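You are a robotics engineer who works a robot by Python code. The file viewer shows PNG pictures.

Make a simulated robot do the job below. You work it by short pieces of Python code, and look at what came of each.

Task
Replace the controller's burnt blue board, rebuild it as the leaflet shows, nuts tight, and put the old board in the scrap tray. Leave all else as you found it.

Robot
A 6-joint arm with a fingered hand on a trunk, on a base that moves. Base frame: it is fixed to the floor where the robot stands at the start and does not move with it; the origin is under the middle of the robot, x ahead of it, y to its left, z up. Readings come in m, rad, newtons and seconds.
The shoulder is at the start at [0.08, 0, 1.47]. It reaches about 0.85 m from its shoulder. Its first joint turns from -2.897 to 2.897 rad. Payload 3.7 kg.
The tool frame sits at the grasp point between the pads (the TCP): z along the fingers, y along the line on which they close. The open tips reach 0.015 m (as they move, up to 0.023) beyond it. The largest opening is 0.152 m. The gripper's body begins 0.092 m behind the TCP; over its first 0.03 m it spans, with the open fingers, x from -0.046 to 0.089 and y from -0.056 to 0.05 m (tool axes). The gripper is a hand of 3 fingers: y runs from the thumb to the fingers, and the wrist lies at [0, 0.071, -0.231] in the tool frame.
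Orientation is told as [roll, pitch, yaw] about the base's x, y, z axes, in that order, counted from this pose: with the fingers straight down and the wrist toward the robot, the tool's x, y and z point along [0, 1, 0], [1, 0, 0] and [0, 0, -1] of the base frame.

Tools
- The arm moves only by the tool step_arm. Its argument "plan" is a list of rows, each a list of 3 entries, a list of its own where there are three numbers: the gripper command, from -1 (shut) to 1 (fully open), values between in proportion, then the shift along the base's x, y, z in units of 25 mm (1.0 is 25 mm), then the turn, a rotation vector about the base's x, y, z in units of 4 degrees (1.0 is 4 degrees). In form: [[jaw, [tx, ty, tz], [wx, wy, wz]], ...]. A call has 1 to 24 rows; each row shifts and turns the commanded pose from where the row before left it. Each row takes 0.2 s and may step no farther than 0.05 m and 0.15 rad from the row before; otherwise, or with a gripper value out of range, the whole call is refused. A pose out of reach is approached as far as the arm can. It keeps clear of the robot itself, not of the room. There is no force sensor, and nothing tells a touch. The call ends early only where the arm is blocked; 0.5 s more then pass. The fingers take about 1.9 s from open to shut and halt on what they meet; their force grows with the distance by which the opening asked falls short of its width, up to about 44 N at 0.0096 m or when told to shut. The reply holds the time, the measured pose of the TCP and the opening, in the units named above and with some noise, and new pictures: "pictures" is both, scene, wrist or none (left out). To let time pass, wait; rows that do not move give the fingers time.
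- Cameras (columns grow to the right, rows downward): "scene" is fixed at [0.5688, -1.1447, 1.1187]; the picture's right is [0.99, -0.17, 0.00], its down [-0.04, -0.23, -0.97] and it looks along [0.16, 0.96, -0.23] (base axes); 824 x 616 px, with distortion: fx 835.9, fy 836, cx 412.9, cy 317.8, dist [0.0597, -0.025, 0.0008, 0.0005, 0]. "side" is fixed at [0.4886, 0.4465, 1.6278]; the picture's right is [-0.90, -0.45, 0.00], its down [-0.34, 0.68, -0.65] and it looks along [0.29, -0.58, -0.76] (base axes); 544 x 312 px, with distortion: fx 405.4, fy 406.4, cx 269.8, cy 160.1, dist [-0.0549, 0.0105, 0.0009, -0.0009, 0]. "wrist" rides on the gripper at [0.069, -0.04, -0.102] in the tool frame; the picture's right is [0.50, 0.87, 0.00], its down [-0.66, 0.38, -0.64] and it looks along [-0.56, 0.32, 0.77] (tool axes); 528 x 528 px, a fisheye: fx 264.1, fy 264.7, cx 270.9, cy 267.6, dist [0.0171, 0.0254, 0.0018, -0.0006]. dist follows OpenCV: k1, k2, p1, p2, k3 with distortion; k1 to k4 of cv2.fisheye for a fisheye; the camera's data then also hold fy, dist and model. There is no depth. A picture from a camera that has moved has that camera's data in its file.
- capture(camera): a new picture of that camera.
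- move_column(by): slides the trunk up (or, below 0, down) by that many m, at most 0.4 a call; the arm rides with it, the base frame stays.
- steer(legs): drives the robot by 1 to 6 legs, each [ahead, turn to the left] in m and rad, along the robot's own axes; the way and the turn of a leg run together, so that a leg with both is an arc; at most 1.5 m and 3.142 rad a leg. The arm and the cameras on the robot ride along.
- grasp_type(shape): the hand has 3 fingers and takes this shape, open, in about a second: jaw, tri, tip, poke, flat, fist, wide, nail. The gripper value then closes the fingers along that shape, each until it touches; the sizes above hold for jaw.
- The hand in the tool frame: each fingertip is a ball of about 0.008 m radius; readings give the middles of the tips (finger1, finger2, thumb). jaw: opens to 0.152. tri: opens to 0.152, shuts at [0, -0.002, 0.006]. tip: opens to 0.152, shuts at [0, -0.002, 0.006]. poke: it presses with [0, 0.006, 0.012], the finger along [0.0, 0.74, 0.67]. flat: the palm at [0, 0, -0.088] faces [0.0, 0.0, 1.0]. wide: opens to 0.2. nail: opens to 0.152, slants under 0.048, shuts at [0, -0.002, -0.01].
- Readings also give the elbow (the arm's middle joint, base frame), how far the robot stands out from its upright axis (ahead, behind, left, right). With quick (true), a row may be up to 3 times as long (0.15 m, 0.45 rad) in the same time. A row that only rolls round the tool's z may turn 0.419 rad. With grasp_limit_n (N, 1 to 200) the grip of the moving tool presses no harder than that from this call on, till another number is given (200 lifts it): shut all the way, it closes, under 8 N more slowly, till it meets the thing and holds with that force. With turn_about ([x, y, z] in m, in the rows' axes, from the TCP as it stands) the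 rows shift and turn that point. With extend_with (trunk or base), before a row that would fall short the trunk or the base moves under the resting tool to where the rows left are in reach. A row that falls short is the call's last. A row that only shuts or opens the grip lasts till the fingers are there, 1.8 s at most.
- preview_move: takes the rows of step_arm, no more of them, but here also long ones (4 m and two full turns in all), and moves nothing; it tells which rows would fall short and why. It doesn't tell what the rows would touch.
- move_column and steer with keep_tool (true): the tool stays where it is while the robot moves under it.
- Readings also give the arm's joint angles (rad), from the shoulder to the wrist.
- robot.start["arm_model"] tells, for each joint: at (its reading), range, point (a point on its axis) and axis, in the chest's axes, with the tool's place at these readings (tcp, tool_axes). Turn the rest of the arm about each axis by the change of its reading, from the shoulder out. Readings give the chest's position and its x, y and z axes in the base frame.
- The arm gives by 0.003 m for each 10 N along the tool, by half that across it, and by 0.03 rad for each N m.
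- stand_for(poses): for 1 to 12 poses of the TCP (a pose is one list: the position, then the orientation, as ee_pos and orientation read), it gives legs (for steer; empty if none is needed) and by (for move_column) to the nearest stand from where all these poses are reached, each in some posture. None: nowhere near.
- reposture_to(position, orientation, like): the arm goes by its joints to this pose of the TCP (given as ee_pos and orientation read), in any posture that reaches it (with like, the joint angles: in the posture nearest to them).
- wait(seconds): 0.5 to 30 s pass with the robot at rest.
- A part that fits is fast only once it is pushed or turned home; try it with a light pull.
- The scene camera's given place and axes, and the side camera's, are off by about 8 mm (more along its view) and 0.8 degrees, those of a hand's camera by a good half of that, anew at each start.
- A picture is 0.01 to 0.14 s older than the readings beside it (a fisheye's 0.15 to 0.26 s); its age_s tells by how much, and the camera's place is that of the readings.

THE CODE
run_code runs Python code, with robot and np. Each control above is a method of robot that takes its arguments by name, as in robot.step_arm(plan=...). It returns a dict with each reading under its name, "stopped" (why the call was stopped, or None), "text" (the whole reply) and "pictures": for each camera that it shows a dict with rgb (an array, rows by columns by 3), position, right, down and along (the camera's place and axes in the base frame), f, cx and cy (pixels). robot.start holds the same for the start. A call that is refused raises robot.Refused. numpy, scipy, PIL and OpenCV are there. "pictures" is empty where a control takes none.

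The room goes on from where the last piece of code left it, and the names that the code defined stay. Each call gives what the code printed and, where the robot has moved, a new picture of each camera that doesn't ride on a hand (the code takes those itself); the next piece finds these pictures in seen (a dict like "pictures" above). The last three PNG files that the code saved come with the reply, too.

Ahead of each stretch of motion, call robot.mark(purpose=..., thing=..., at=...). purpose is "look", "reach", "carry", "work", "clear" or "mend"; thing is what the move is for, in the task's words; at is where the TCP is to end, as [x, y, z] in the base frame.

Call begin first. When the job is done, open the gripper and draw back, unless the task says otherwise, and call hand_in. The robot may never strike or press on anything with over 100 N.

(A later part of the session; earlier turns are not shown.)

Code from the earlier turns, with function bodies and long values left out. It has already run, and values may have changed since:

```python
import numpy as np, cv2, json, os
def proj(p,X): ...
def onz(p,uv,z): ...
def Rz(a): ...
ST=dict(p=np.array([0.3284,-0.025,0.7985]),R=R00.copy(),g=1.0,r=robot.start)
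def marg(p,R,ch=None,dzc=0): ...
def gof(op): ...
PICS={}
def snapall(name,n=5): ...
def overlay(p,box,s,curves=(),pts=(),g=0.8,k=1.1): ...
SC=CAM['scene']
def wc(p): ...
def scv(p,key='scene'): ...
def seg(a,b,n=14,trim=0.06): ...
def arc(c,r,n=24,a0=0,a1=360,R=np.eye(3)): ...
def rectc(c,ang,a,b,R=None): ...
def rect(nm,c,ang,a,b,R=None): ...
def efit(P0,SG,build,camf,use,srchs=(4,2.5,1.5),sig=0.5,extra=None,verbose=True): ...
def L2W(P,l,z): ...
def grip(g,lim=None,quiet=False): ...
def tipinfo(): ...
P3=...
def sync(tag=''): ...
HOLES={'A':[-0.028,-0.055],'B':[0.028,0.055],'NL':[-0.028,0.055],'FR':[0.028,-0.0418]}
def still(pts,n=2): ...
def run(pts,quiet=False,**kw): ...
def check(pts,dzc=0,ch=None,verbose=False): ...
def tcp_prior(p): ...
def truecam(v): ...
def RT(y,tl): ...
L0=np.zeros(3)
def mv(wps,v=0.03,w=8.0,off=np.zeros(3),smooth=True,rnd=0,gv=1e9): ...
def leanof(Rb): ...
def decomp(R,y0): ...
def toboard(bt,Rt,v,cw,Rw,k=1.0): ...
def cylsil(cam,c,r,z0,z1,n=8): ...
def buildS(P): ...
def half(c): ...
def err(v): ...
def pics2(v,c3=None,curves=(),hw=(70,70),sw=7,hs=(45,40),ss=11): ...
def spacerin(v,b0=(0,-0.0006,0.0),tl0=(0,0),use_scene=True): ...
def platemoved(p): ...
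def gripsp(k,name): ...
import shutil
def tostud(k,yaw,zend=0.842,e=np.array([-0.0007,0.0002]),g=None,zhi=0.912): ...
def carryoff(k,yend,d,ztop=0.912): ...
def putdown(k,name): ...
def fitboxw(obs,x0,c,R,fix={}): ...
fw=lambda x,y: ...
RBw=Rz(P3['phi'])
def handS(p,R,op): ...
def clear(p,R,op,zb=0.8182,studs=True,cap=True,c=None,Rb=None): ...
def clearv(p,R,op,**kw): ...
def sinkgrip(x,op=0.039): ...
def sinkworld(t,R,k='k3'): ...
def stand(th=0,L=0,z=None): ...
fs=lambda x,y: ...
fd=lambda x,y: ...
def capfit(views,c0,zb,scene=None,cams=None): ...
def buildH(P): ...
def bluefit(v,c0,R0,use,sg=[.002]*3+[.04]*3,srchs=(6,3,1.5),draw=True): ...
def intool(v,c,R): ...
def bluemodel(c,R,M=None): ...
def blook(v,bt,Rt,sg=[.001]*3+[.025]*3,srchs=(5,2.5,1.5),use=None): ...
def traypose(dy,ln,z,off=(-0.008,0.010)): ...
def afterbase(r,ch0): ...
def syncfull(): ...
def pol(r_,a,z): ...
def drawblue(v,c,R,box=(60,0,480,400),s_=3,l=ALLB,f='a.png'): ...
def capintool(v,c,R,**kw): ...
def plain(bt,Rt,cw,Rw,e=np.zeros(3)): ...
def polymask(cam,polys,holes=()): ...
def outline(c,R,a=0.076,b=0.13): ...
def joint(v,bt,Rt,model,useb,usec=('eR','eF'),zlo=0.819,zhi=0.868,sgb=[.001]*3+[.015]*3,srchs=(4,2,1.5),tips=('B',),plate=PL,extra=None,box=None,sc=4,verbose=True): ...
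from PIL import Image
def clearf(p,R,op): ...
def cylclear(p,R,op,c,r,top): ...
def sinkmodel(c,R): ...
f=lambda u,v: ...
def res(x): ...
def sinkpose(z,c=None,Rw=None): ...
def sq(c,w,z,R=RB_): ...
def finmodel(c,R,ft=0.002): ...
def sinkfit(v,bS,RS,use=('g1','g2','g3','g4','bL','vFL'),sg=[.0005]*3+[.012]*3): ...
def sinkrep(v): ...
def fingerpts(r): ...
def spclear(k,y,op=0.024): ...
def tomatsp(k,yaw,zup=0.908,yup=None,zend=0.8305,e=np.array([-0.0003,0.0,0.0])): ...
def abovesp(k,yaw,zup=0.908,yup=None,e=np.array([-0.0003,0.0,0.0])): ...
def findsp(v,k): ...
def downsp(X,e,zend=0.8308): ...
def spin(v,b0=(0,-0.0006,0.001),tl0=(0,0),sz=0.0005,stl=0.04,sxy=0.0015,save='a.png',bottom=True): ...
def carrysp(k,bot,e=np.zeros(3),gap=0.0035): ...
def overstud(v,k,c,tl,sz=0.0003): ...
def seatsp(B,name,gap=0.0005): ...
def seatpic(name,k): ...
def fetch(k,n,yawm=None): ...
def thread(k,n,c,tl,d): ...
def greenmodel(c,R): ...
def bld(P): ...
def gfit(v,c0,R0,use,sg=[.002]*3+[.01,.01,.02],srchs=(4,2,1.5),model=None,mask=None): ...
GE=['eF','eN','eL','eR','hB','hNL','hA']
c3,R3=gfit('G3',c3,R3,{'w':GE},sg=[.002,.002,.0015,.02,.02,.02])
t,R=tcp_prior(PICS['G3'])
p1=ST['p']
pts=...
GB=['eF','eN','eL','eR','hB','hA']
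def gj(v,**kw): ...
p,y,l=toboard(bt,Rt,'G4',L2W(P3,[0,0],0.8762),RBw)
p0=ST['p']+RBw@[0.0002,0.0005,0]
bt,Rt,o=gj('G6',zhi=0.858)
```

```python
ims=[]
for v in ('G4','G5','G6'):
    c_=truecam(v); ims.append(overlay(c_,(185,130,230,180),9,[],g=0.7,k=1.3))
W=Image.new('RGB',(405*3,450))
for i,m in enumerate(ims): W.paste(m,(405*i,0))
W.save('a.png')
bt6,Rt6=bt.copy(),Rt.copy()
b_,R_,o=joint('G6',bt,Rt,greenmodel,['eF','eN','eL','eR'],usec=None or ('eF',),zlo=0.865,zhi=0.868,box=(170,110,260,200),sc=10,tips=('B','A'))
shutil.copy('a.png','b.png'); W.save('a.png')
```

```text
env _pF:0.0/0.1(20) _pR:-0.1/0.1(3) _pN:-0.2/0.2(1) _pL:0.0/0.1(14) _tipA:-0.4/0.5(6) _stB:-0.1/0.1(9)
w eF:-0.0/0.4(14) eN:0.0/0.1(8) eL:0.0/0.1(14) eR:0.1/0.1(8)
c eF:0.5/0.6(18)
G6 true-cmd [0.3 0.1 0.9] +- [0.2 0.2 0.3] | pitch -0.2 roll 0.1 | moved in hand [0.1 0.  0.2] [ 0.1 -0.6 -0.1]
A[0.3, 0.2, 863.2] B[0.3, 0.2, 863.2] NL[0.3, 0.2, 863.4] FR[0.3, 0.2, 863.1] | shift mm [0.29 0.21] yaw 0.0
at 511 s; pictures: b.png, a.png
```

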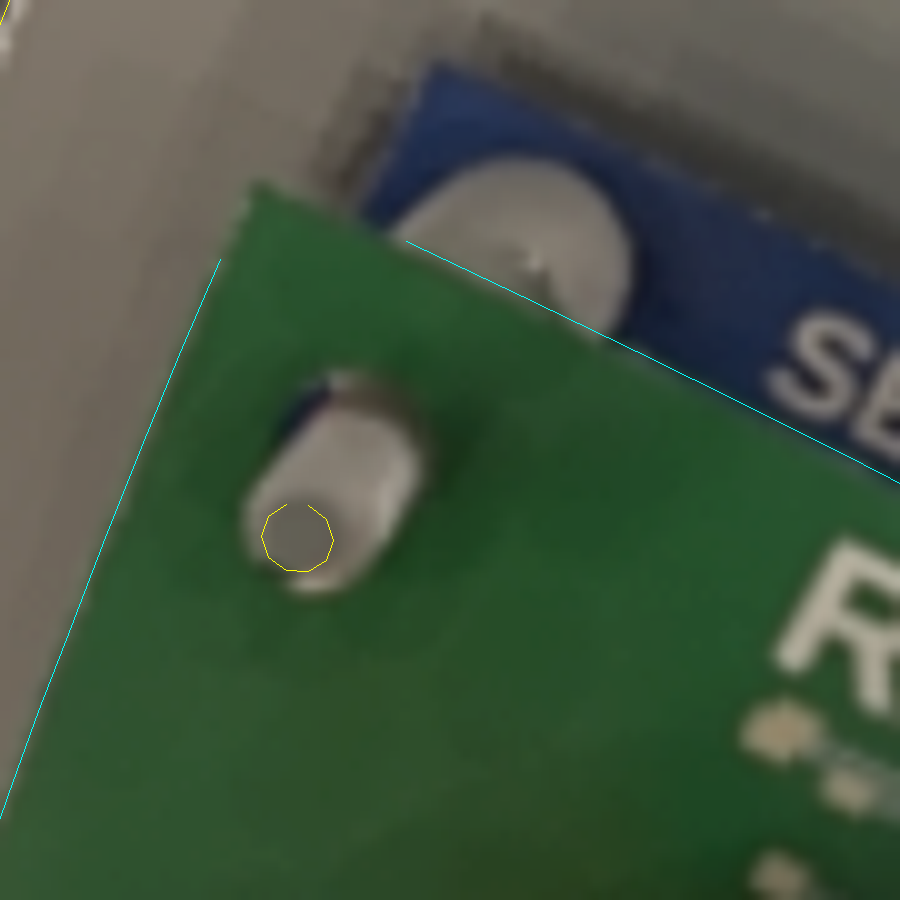

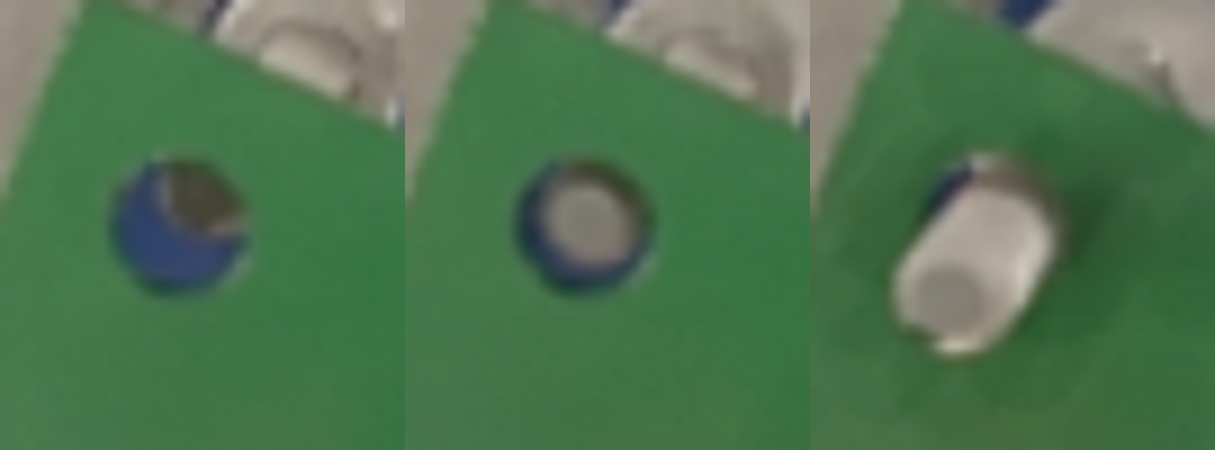

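```python
bt,Rt=b_,R_
p0=ST['p']+RBw@[-0.0001,-0.0007,0]
run(still(mv([(p0+[0,0,-0.002],None,None,None,0.003),(p0+[0,0,-0.016],None,None,None,0.005),(p0+[0,0,-0.0192],None,None,None,0.003)],smooth=False),2))
snapall('G7'); b_,R_,o=joint('G7',bt,Rt,greenmodel,['eF','eN','eL','eR'],usec=('eF',),zlo=0.85,zhi=0.868,box=(120,80,450,350),sc=3,tips=('B','A'))
```

```text
t 513.0 cmd [ 0.7385 -0.0411  0.8594] -113.0 | d(mm) [ 0.2 -0.   0.3] ori [   1.     0.2 -112.9] open 0.0308 stop None chest z 1.3706
env _pF:-0.1/0.1(20) _pR:0.5/0.5(2) _pL:0.1/0.1(14) _lR:0.3/0.3(2) _stA:-0.1/0.2(11) _tipA:0.2/0.2(10)
w eF:0.7/1.1(13) eN:0.0/0.1(9) eL:-0.0/0.1(14) eR:-0.1/0.1(8)
c eF:-0.2/0.6(20)
G7 true-cmd [ 0.8 -0.1  1.6] +- [0.2 0.2 0.2] | pitch 0.1 roll 0.1 | moved in hand [ 0.1  0.  -0.2] [-0.   0.2  0.3]
A[0.6, -0.3, 844.8] B[1.2, -0.7, 845.0] NL[1.2, -0.3, 844.9] FR[0.7, -0.7, 844.9] | shift mm [ 0.91 -0.51] yaw -0.34
at 513 s; pictures: scene, side, a.png, b.png
```

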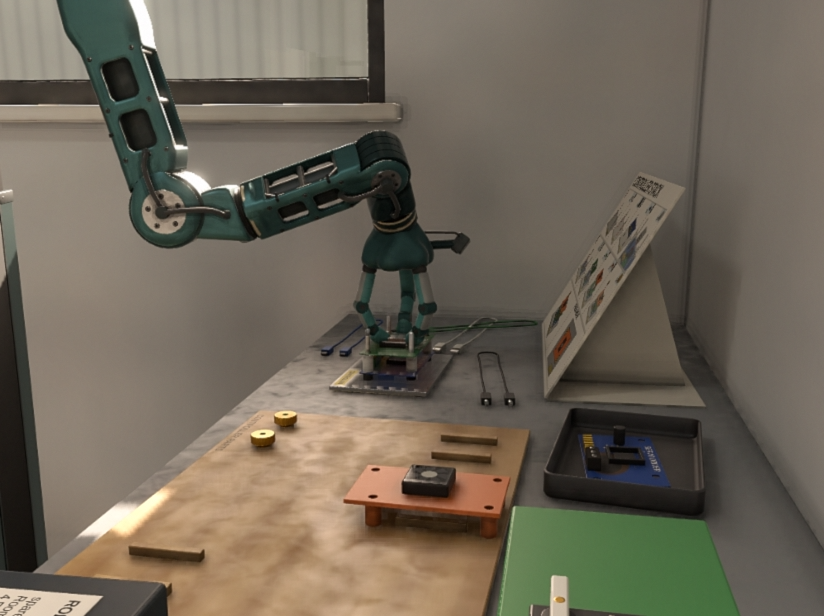

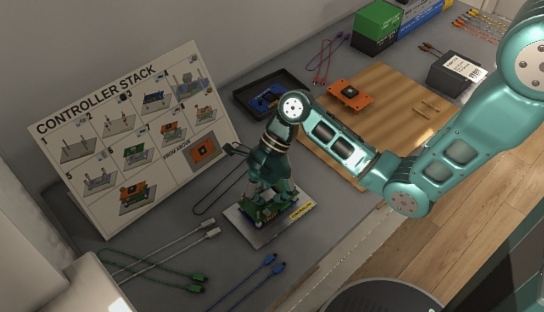

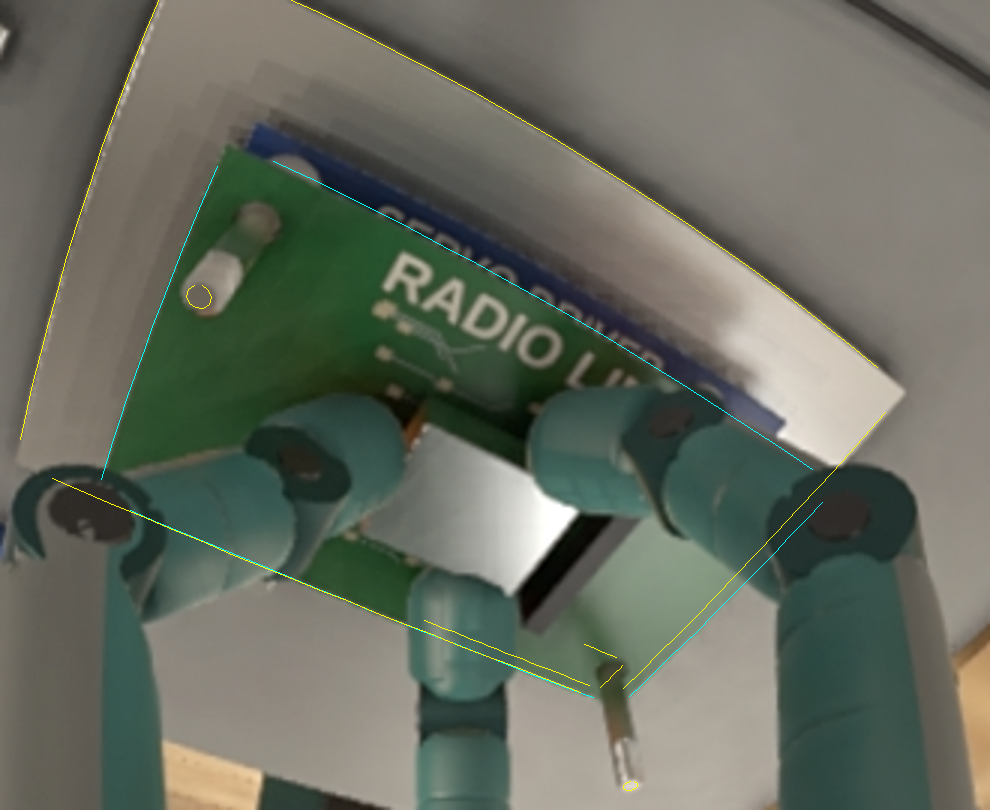

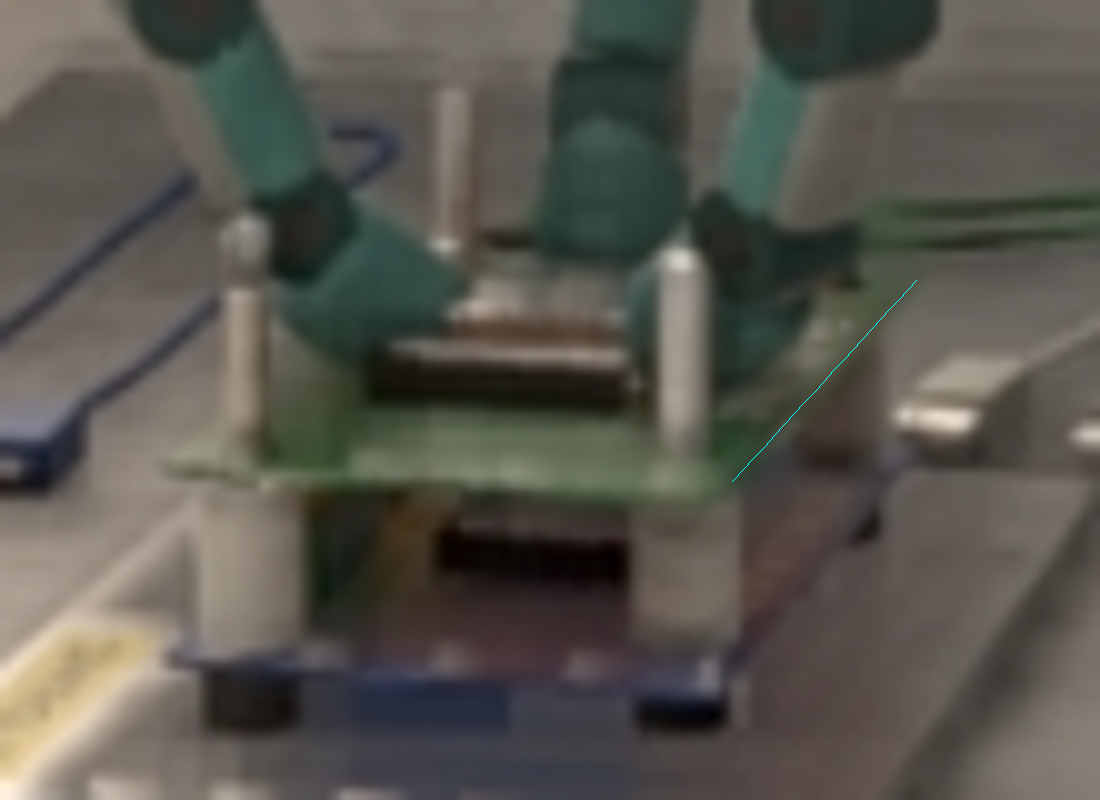

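```python
run([(ST['p']+RBw@[-0.0004,0.0002,-0.0007],ST['yaw'],ST['g'],ST['tilt'])]*2,quiet=True)
robot.mark(purpose='clear',thing='green board',at=[0.738,-0.041,0.905])
grip(gof(0.043),9)
snapall('G8'); cs=scv('G8'); cd=scv('G8','side')
overlay(scv('G0','side'),(320,0,460,130),8,[]).save('a.png')
overlay(cs,(330,445,560,560),5,[]).save('b.png')
for z in (0.85,0.88,0.9,0.92): print(z,onz(cs,[514,507],z),onz(cs,[705,521],z),proj(cd,onz(cs,[514,507],z)),proj(cd,onz(cs,[705,521],z)))
for k in ['c0','c1','c2','c3','c4','c5','c6']: print(k,PICS[k]['cmd'])
Image.fromarray(PICS['c5']['rgb']).crop((60,20,500,460)).resize((880,880),Image.BICUBIC).save('c.png')
```

```text
t 515.1 cmd [ 0.7382 -0.0407  0.8587] -113.0 | d(mm) [ 0.5 -0.7  0.5] ori [   1.     0.2 -112.9] open 0.0444 stop None chest z 1.3698
0.85 [ 0.7459 -0.5814  0.85  ] [ 0.8766 -0.6244  0.85  ] [[344.4995  67.8217]] [[311.2907  49.4152]]
0.88 [ 0.7272 -0.6432  0.88  ] [ 0.8437 -0.6816  0.88  ] [[358.1226  51.0041]] [[328.0222  35.3284]]
0.9 [ 0.7147 -0.6845  0.9   ] [ 0.8217 -0.7197  0.9   ] [[367.0718  39.9563]] [[339.1246  25.9936]]
0.92 [ 0.7022 -0.7257  0.92  ] [ 0.7998 -0.7578  0.92  ] [[375.9132  29.0413]] [[350.1809  16.7077]]
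c0 (array([ 0.7223, -0.0361,  0.935 ]), 157.41088237461884, 0.6842105263157896)
c1 (array([ 0.7223, -0.0361,  0.871 ]), 157.41088237461884, 0.6842105263157896)
c2 (array([ 0.7223, -0.0361,  0.871 ]), 157.41088237461884, 0.3157894736842106)
c3 (array([ 0.7209, -0.0358,  0.921 ]), 157.41088237461884, 0.3157894736842106)
c4 (array([ 0.7042, -0.4778,  0.845 ]), 67.81455385543512, 0.3157894736842106)
c5 (array([ 0.7042, -0.4778,  0.8302]), 67.81455385543512, 0.3157894736842106)
c6 (array([ 0.7042, -0.4778,  0.8302]), 67.81455385543512, 0.605263157894737)
at 515 s; pictures: scene, side, a.png, b.png, c.png
```

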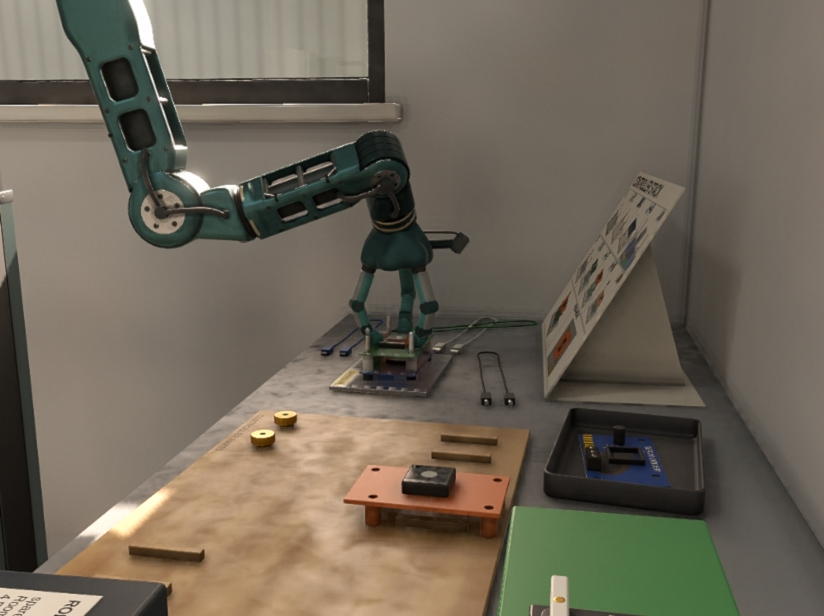

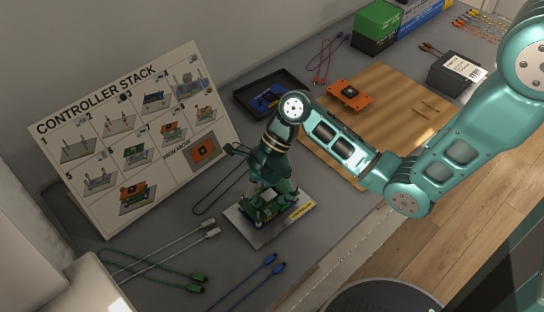

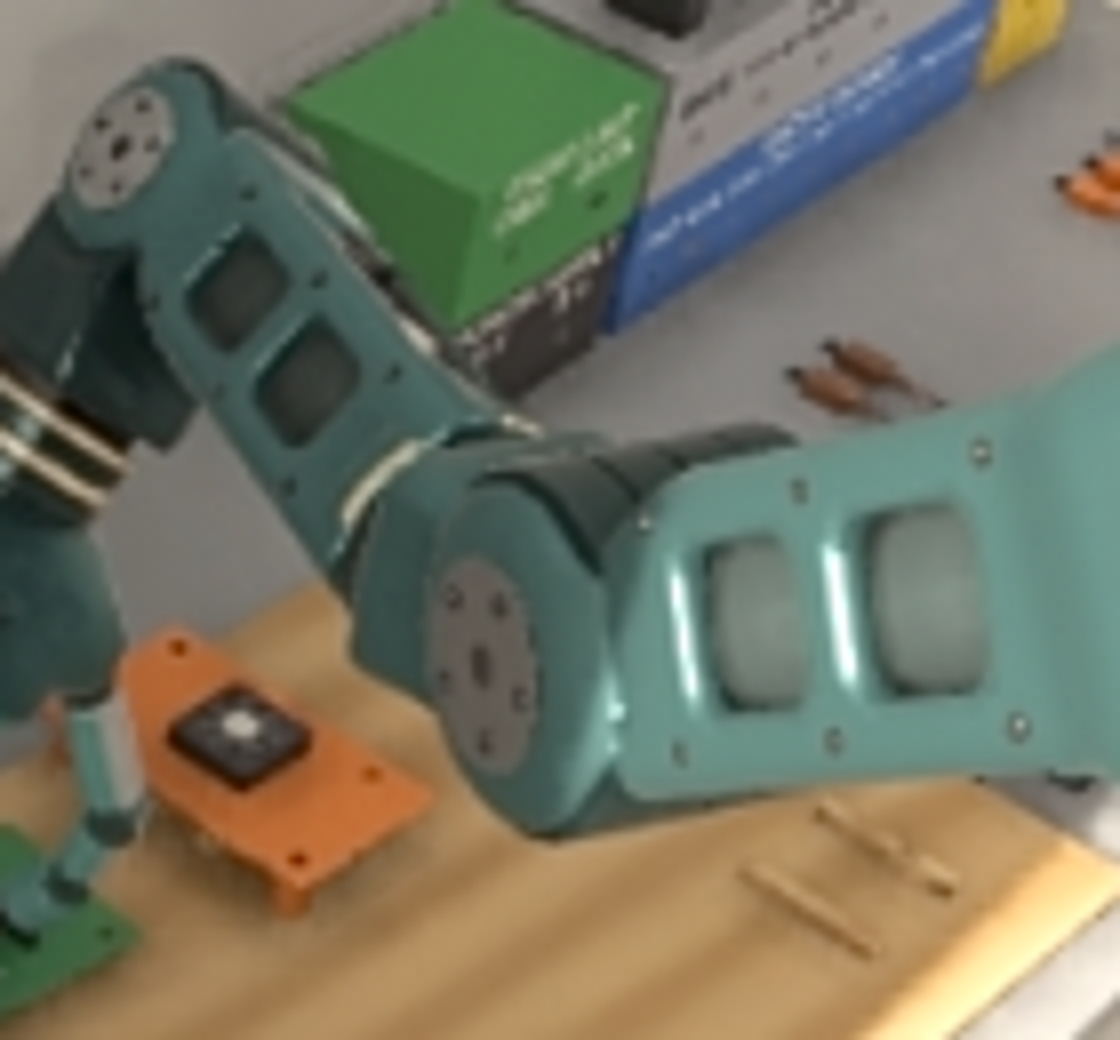

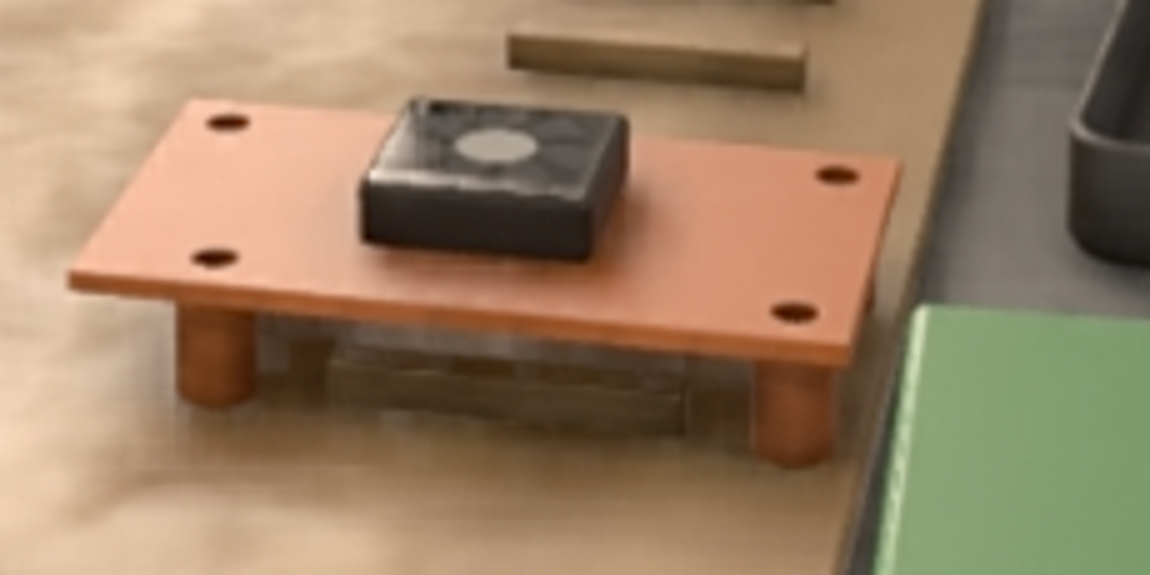

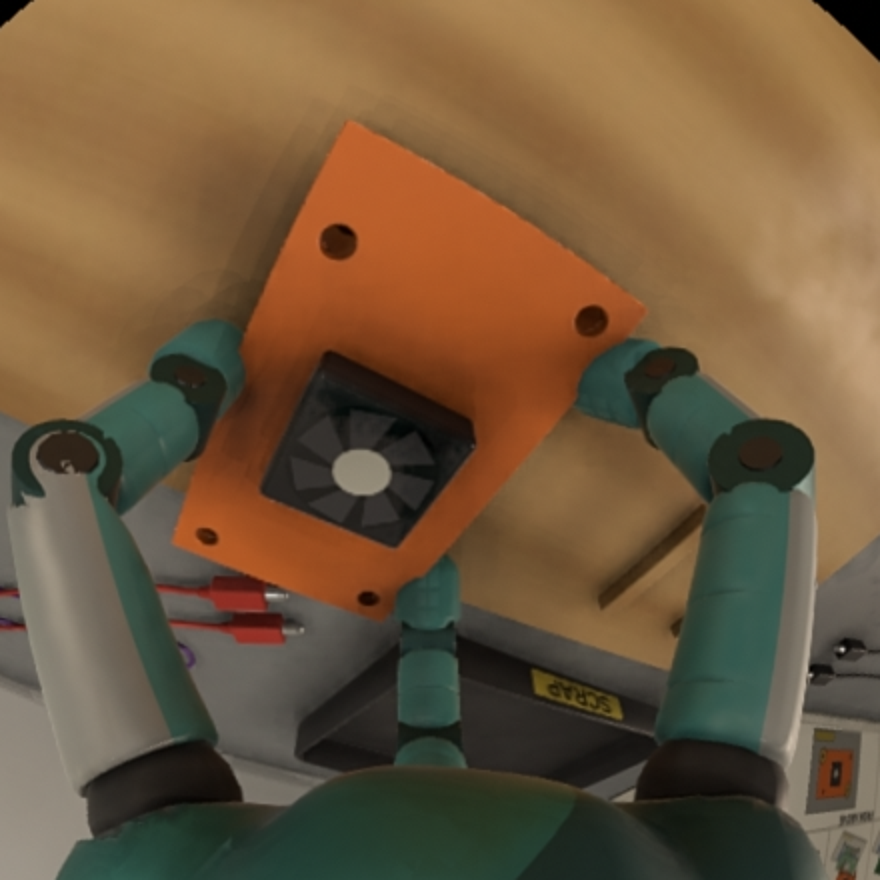

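```python
def covermodel(c,R):
    B=rect('e',c,0,0.076,0.130,R=R)
    for k,h in HOLES.items(): B['h'+k]=arc(c+R@np.r_[h,0],MC['rb'],20,R=R)
    B['fan']=arc(c+R@np.r_[MC['fc'],MC['fh']],0.00684,20,R=R)
    B.update(rect('f',c+R@np.r_[MC['fc'],MC['fh']],0,0.032,0.032,R=R))
    B.update(rect('u',c+R@[0,0,-0.003],0,0.076,0.130,R=R))
    for k,h in HOLES.items():
        B['l'+k]=cylsil(SC,(c+R@np.r_[h,-0.015])[:2],0.007,(c+R@np.r_[h,-0.0232])[2],(c+R@np.r_[h,-0.010])[2],5)
    return B
MC=dict(rb=0.00375,fc=np.zeros(2),fh=0.0125)
cC,RC_=gfit('G8',np.array([0.6976,-0.494,0.831]),Rz(np.radians(-112.4)),{'c':['eF','eN','eL','eR','hA','hB','hNL','hFR','lB','lFR']},sg=[.003,.003,.0003,.002,.002,.03],model=covermodel)
B=covermodel(cC,RC_); overlay(cs,(330,445,560,560),5,[v[0] for k,v in B.items() if k[0] in 'ehf']).save('b.png')
hC=leanof(RC_)[1]; yC=hC+150-240; pC=cC+RC_@[0,-0.0033,0.017]
sync(); g0=ST['p'].copy(); top=pC+[0,0,0.03]
pts=mv([(g0+[0,0,0.010],None,None,None,0.009),(np.r_[g0[:2],0.893],None,None,None,0.014),(np.r_[g0[:2],0.906],-116,None,None,0.016),(np.r_[(g0*0.7+top*0.3)[:2],0.908],-146,gof(0.046),L0,0.04),(np.r_[(g0*0.1+top*0.9)[:2],0.895],yC+3,gof(0.050),None,0.04),(top,yC,None,None,0.025)],rnd=0.7)
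print(len(pts),check(pts),top,yC)
for x in pts: print(np.round(x[0],4),round(x[1],1),round(marg(x[0],RT(x[1],x[3]))[1],2))
```

```text
c eF:-0.0/0.1(20) eN:-0.1/0.3(19) eL:-0.3/0.3(14) eR:-0.6/0.6(14) hA:-0.0/0.1(20) hB:-0.1/0.1(20) hNL:-0.0/0.1(20) hFR:-0.1/0.1(20) lB:0.2/0.5(10) lFR:-0.3/0.3(10)
centre [ 0.6967 -0.4927  0.8309] +- [0.2 0.6 0.3] lean,heading [-0.1 -0.1  0. ] -111.93 [0.1 0.1 0.2]
18 0.233 [ 0.6936 -0.4915  0.8779] -201.9257583016663
[ 0.7382 -0.0407  0.8634] -113.0 0.32
[ 0.7382 -0.0407  0.8741] -113.0 0.29
[ 0.7382 -0.0407  0.8872] -113.2 0.25
[ 0.7379 -0.0436  0.9002] -115.4 0.23
[ 0.7358 -0.0648  0.9063] -121.3 0.24
[ 0.7325 -0.0989  0.9069] -128.9 0.25
[ 0.7291 -0.1332  0.9074] -136.5 0.27
[ 0.7256 -0.1678  0.9076] -144.1 0.3
[ 0.722  -0.2043  0.9066] -151.6 0.33
[ 0.7183 -0.2421  0.9048] -158.9 0.37
[ 0.7146 -0.2798  0.903 ] -166.3 0.41
[ 0.7108 -0.3176  0.9012] -173.7 0.47
[ 0.7071 -0.3554  0.8994] -181.1 0.53
[ 0.7034 -0.3931  0.8976] -188.5 0.57
[ 0.6997 -0.4301  0.8954] -195.6 0.52
[ 0.6968 -0.4592  0.89  ] -199.7 0.52
[ 0.6946 -0.4816  0.8817] -201.3 0.55
[ 0.6936 -0.4915  0.8779] -201.9 0.56
at 515 s; pictures: scene, side, b.png
```

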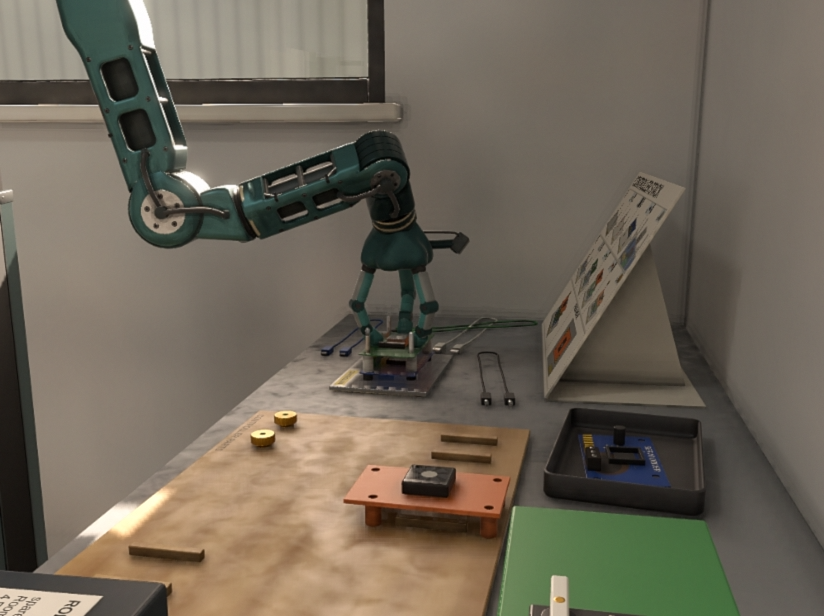

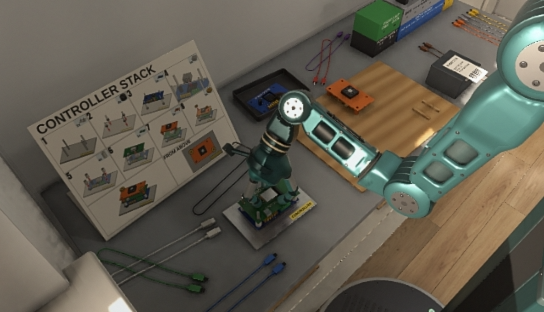

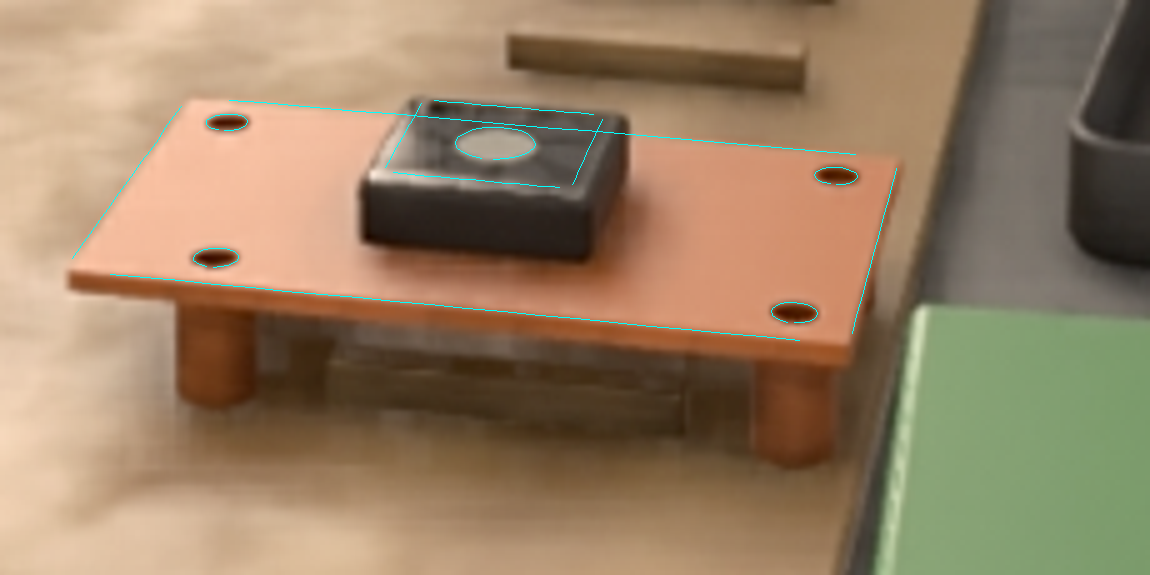

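```python
def bldf(P):
    B=rect('f',cC+RC_@np.r_[P['fc'],P['fh']],0,P['w'][0],P['w'][1],R=RC_); B.update(rect('b',cC+RC_@np.r_[P['fc'],0],0,P['w'][0],P['w'][1],R=RC_))
    k=rectc(cC+RC_@np.r_[P['fc'],0],0,P['w'][0]-0.001,P['w'][1]-0.001,RC_)
    for i in range(4): B['v%d'%i]=seg(k[i],k[i]+[0,0,0.011],5,0.1)
    return B
Q,S=efit(dict(fc=np.zeros(2),fh=0.012,w=np.array([0.039,0.039])),dict(fc=0.0005,fh=0.001,w=0.002),bldf,lambda P,k:dict(cs),{'c':['fN','fR','bF','bL','v2','v0'][:4]},srchs=(3,2,1.5)); print(Q)
overlay(cs,(385,450,475,510),12,[v[0] for k,v in bldf(Q).items()]).save('b.png')
```

```text
c fN:-0.0/0.1(20) fR:0.1/0.2(14) bF:-0.1/0.1(20) bL:0.0/0.4(14)
{'fc': array([-0.0002, -0.    ]), 'fh': np.float64(0.011853003745081359), 'w': array([0.0367, 0.0391])}
at 515 s; pictures: b.png
```

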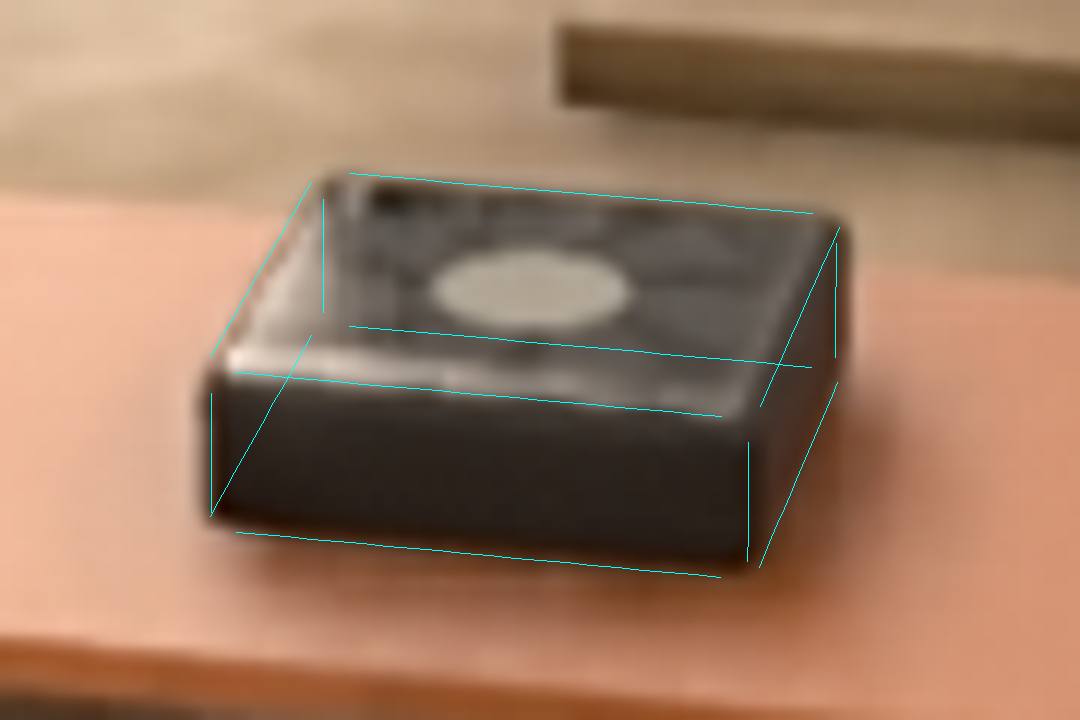

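```python
MC['fh']=0.012
def covermodel(c,R):
    B=rect('e',c,0,0.076,0.130,R=R)
    for k,h in HOLES.items(): B['h'+k]=arc(c+R@np.r_[h,0],MC['rb'],20,R=R)
    B['fan']=arc(c+R@np.r_[MC['fc'],0.0123],0.00684,20,R=R)
    B.update(rect('f',c+R@np.r_[MC['fc'],MC['fh']],0,0.040,0.040,R=R))
    B.update(rect('u',c+R@[0,0,-0.003],0,0.076,0.130,R=R))
    for k,h in HOLES.items():
        a=cylsil(SC,(c+R@np.r_[h,-0.017])[:2],0.007,(c+R@np.r_[h,-0.0245])[2],(c+R@np.r_[h,-0.010])[2],5); B['l'+k]=a
    return B
pC=cC+RC_@[0,-0.004,0.017]; top=pC+[0,0,0.03]; g0=ST['p'].copy()
pts=mv([(g0+[0,0,0.010],None,None,None,0.009),(np.r_[g0[:2],0.893],None,None,None,0.014),(np.r_[g0[:2],0.906],-116,None,None,0.016),(np.r_[(g0*0.7+top*0.3)[:2],0.908],-146,gof(0.050),L0,0.04),(np.r_[(g0*0.1+top*0.9)[:2],0.895],yC+3,gof(0.060),None,0.04),(top,yC,None,None,0.025)],rnd=0.7)
robot.mark(purpose='reach',thing='orange cover',at=[float(a) for a in pC])
run(still(pts,3)); sync()
snapall('C0'); CE=['eF','eN','eL','eR','hB','hNL','hA','hFR','fan']
c1,R1=gfit('C0',cC,RC_,{'w':CE},sg=[.002,.002,.001,.004,.004,.02],model=covermodel); print(tcp_prior(PICS['C0'])[0]-ST['p'])
overlay(wc('C0'),(120,30,440,350),3,[v[0] for k,v in covermodel(c1,R1).items() if k[0] in 'ehf']).save('a.png')
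```

```text
t 519.4 cmd [ 0.693  -0.4912  0.8779] -201.9 | d(mm) [ 0.6 -0.5  0.7] ori [  0.6   0.2 158.1] open 0.0585 stop None chest z 1.3698
sync  [-0.1 -0.7  0.1]
w eF:0.9/0.9(17) eN:-0.1/0.2(14) eL:-0.1/0.1(14) eR:-0.1/0.1(9) hB:0.1/0.1(20) hNL:-0.2/0.2(15) hA:-0.1/0.1(20) fan:-0.1/0.1(20)
centre [ 0.698  -0.4935  0.8297] +- [0.1 0.1 0.3] lean,heading [-0.1 -0.2  0. ] -112.01 [0.2 0.2 0.1]
[0.0004 0.0006 0.0001]
at 519 s; pictures: scene, side, a.png
```

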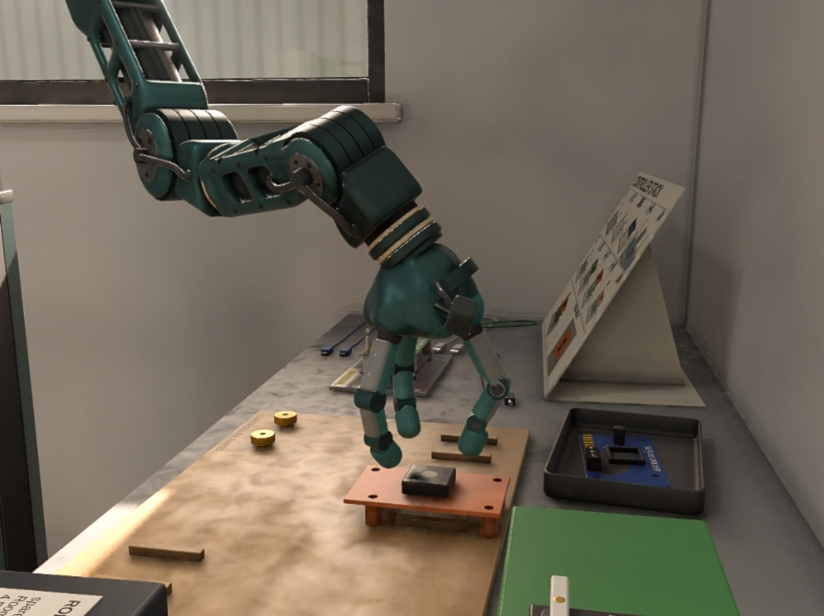

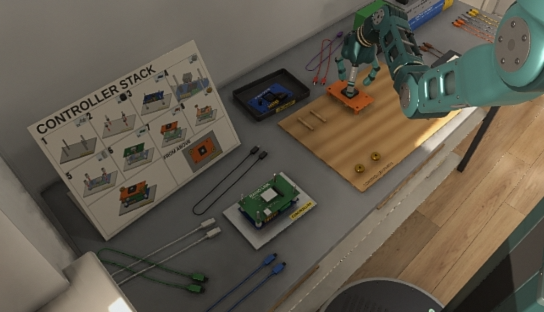

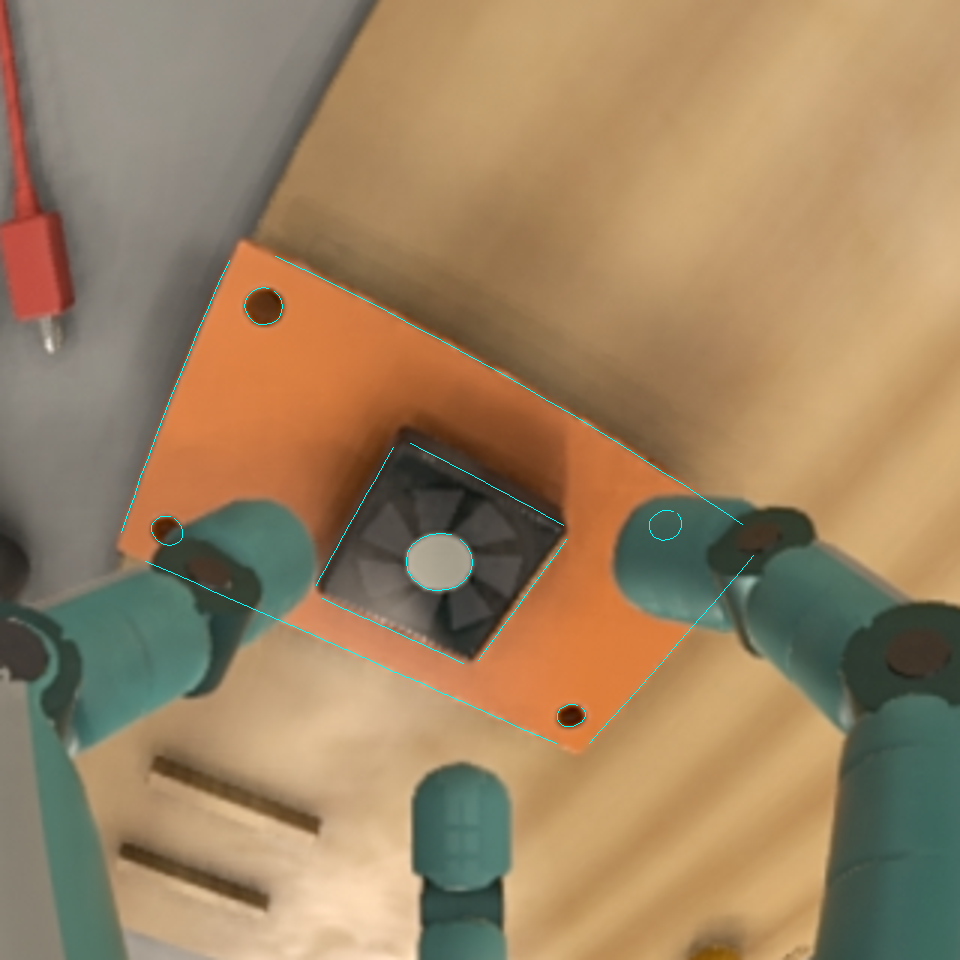

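```python
e=tcp_prior(PICS['C0'])[0]-ST['p']; yC=leanof(R1)[1]+150-240; pC=c1+R1@[0,-0.0038,0.0172]
run(still(mv([(pC-e+[0,0,0.013],yC,None,None,0.009),(pC-e,yC,None,None,0.005)]),2))
snapall('C1'); c2,R2=gfit('C1',c1,R1,{'w':CE},sg=[.002,.002,.001,.004,.004,.01],model=covermodel); t,R=tcp_prior(PICS['C1']); print('TCP in board',np.round((t-c2)@R2*1000,1),np.round((np.array(ST['r']['fingertips'])@R.T+t-c2)@R2*1000,1))
overlay(wc('C1'),(100,60,460,420),3,[v[0] for k,v in covermodel(c2,R2).items() if k[0] in 'ehf']).save('a.png')
overlay(scv('C1'),(335,430,525,545),6,[]).save('b.png')
```

```text
t 521.2 cmd [ 0.694  -0.4927  0.8468] -202.0 | d(mm) [-0.  -0.   1.5] ori [  0.5   0.1 158.1] open 0.0587 stop None chest z 1.3698
w eF:-0.1/0.4(10) eN:-0.5/0.5(11) eL:-0.0/0.1(12) eR:-0.0/0.1(11) hB:0.3/0.3(20) hA:-0.2/0.2(20) fan:-0.0/0.1(20)
centre [ 0.6977 -0.4936  0.8296] +- [0.1 0.1 0.2] lean,heading [-0.  -0.1  0. ] -112.12 [0.2 0.2 0.1]
TCP in board [-0.  -3.6 18. ] [[ 32.7 -22.5  12.3]
 [-32.7 -22.5  11.5]
 [ -0.   34.9  11.2]]
at 521 s; pictures: scene, side, a.png, b.png
```

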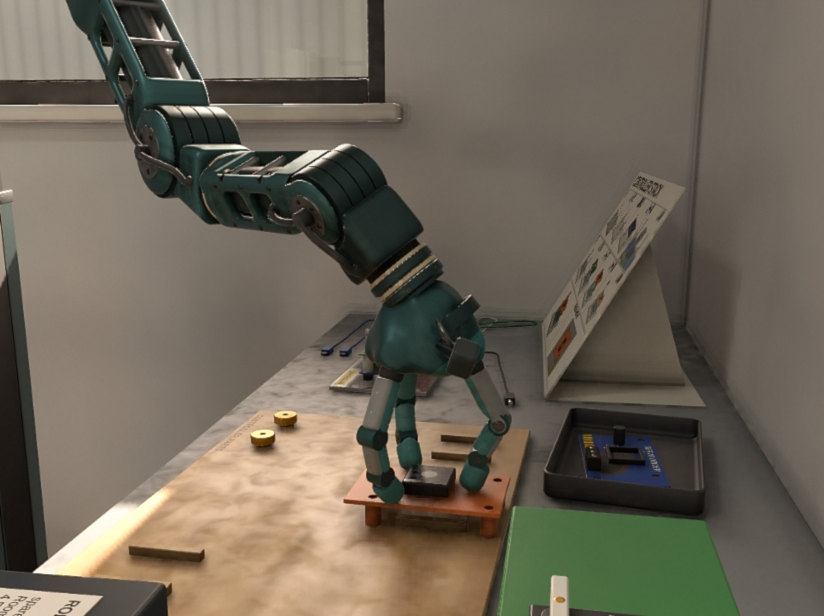

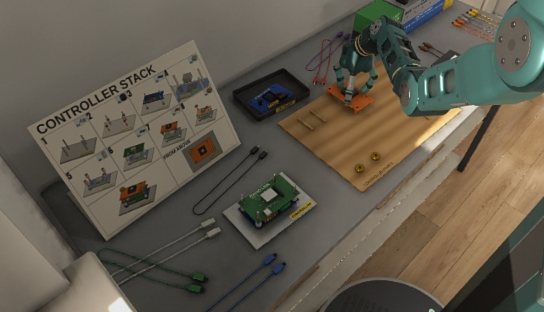

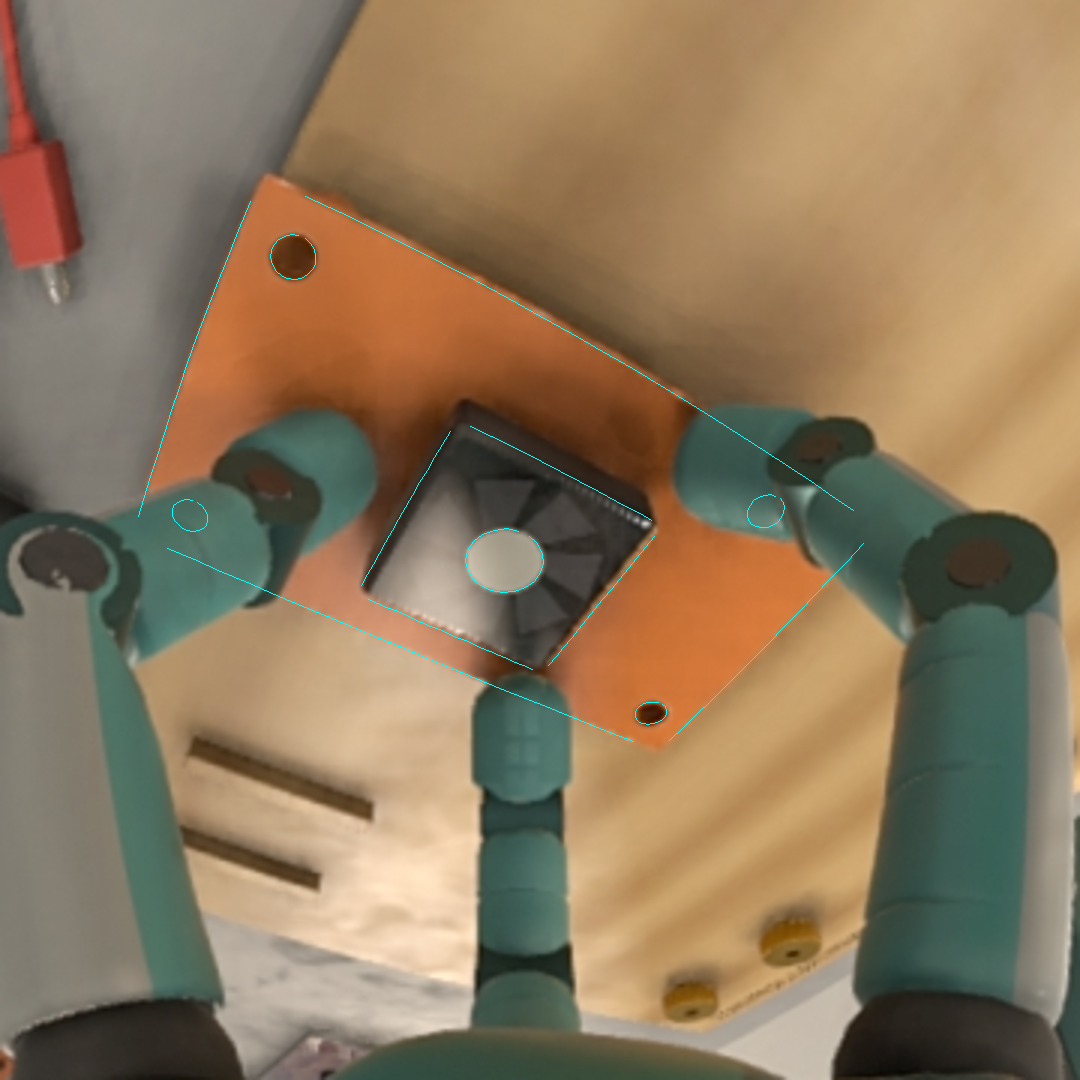

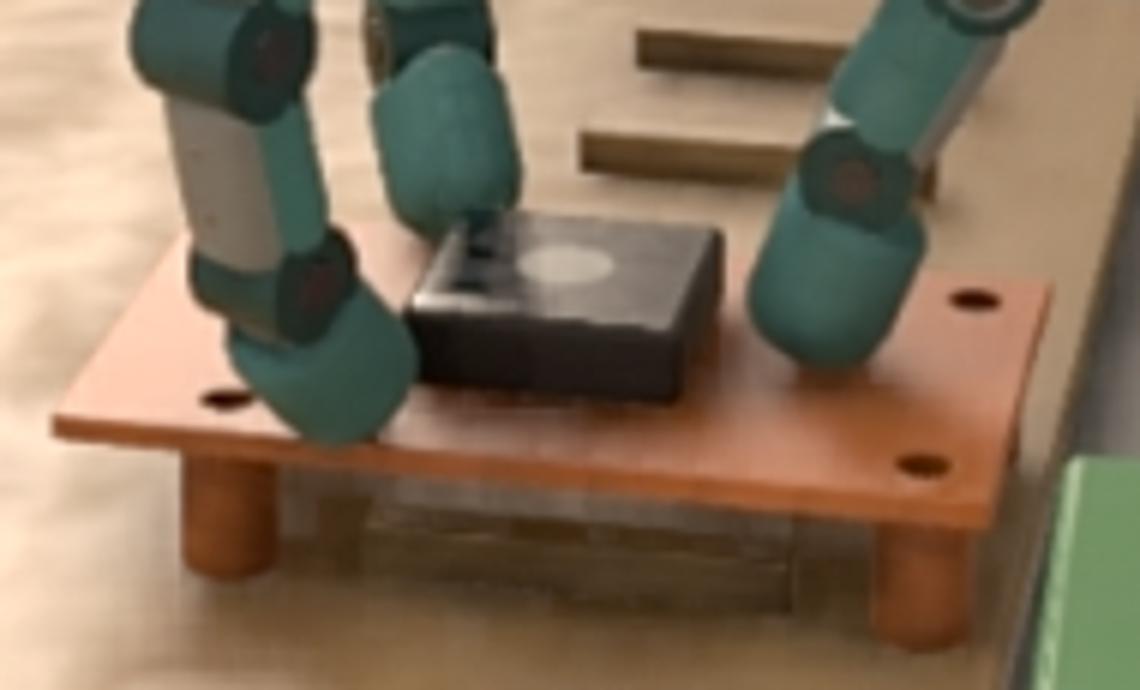

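```python
grip(gof(0.041),12,quiet=True); tipinfo()
run(still([(ST['p'],ST['yaw'],ST['g'],ST['tilt'])],0),quiet=True); tipinfo(); sync('grip')
snapall('C2'); c3,R3=gfit('C2',c2,R2,{'w':CE},sg=[.002,.002,.001,.01,.01,.02],model=covermodel); t,R=tcp_prior(PICS['C2']); print('TCP in board',np.round((t-c3)@R3*1000,1),np.round((np.array(ST['r']['fingertips'])@R.T+t-c3)@R3*1000,1))
bt,Rt=R.T@(c3-t),R.T@R3
robot.mark(purpose='carry',thing='orange cover',at=[0.736,-0.046,0.885])
run(still(mv([(ST['p']+[0,0,0.004],None,None,None,0.003),(ST['p']+[0,0,0.022],None,None,None,0.006)]),2))
snapall('C3'); t,R=tcp_prior(PICS['C3']); c4,R4=gfit('C3',t+R@bt,R@Rt,{'w':CE},sg=[.002,.002,.0015,.03,.03,.02],model=covermodel); print('TCP in board',np.round((t-c4)@R4*1000,1)); tipinfo()
B=covermodel(c4,R4); overlay(wc('C3'),(100,60,460,420),3,[v[0] for k,v in B.items() if k[0] in 'ehf']).save('a.png')
overlay(scv('C3'),(335,410,525,545),6,[v[0] for k,v in B.items() if k[0] in 'eh']).save('b.png')
```

```text
tips [[26.7, 14.7, 6.3], [-26.6, 14.8, 5.1], [0.3, -29.5, 6.4]] centre [0.  0.6] r 30.2
tips [[24.5, 14.9, 5.6], [-26.6, 14.8, 5.1], [0.5, -28.3, 5.7]] centre [-1.   0.8] r 29.2
w eF:-0.3/0.5(9) eN:-0.2/0.2(9) eL:0.0/0.1(14) eR:-0.1/0.1(10) hB:0.2/0.2(20) hNL:0.1/0.1(6) hA:-0.1/0.2(20) fan:0.0/0.1(20)
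centre [ 0.6962 -0.4925  0.8301] +- [0.1 0.1 0.2] lean,heading [-0.1 -0.1  0. ] -113.07 [0.3 0.2 0.1]
TCP in board [ 0.8 -2.1 17. ] [[ 25.6 -16.5  11.5]
 [-25.5 -17.4  11.7]
 [  0.7  26.2  11.2]]
t 524.4 cmd [ 0.694  -0.4927  0.8688] -202.0 | d(mm) [-0.3 -0.1 -0.4] ori [  0.6   0.1 158.1] open 0.0444 stop None chest z 1.3705
w eF:-0.1/0.3(7) eN:-0.5/0.5(9) eL:-0.1/0.1(14) eR:-0.1/0.1(10) hB:0.3/0.3(20) hNL:0.2/0.2(7) hA:-0.2/0.3(20) fan:-0.0/0.1(20)
centre [ 0.6959 -0.4926  0.8513] +- [0.1 0.1 0.2] lean,heading [-0.5 -0.4  0. ] -113.13 [0.3 0.2 0.1]
TCP in board [ 0.8 -1.5 17. ]
tips [[24.5, 14.9, 5.6], [-26.6, 14.8, 5.1], [0.1, -28.1, 5.0]] centre [-1.  1.] r 29.1
at 524 s; pictures: scene, side, a.png, b.png
```

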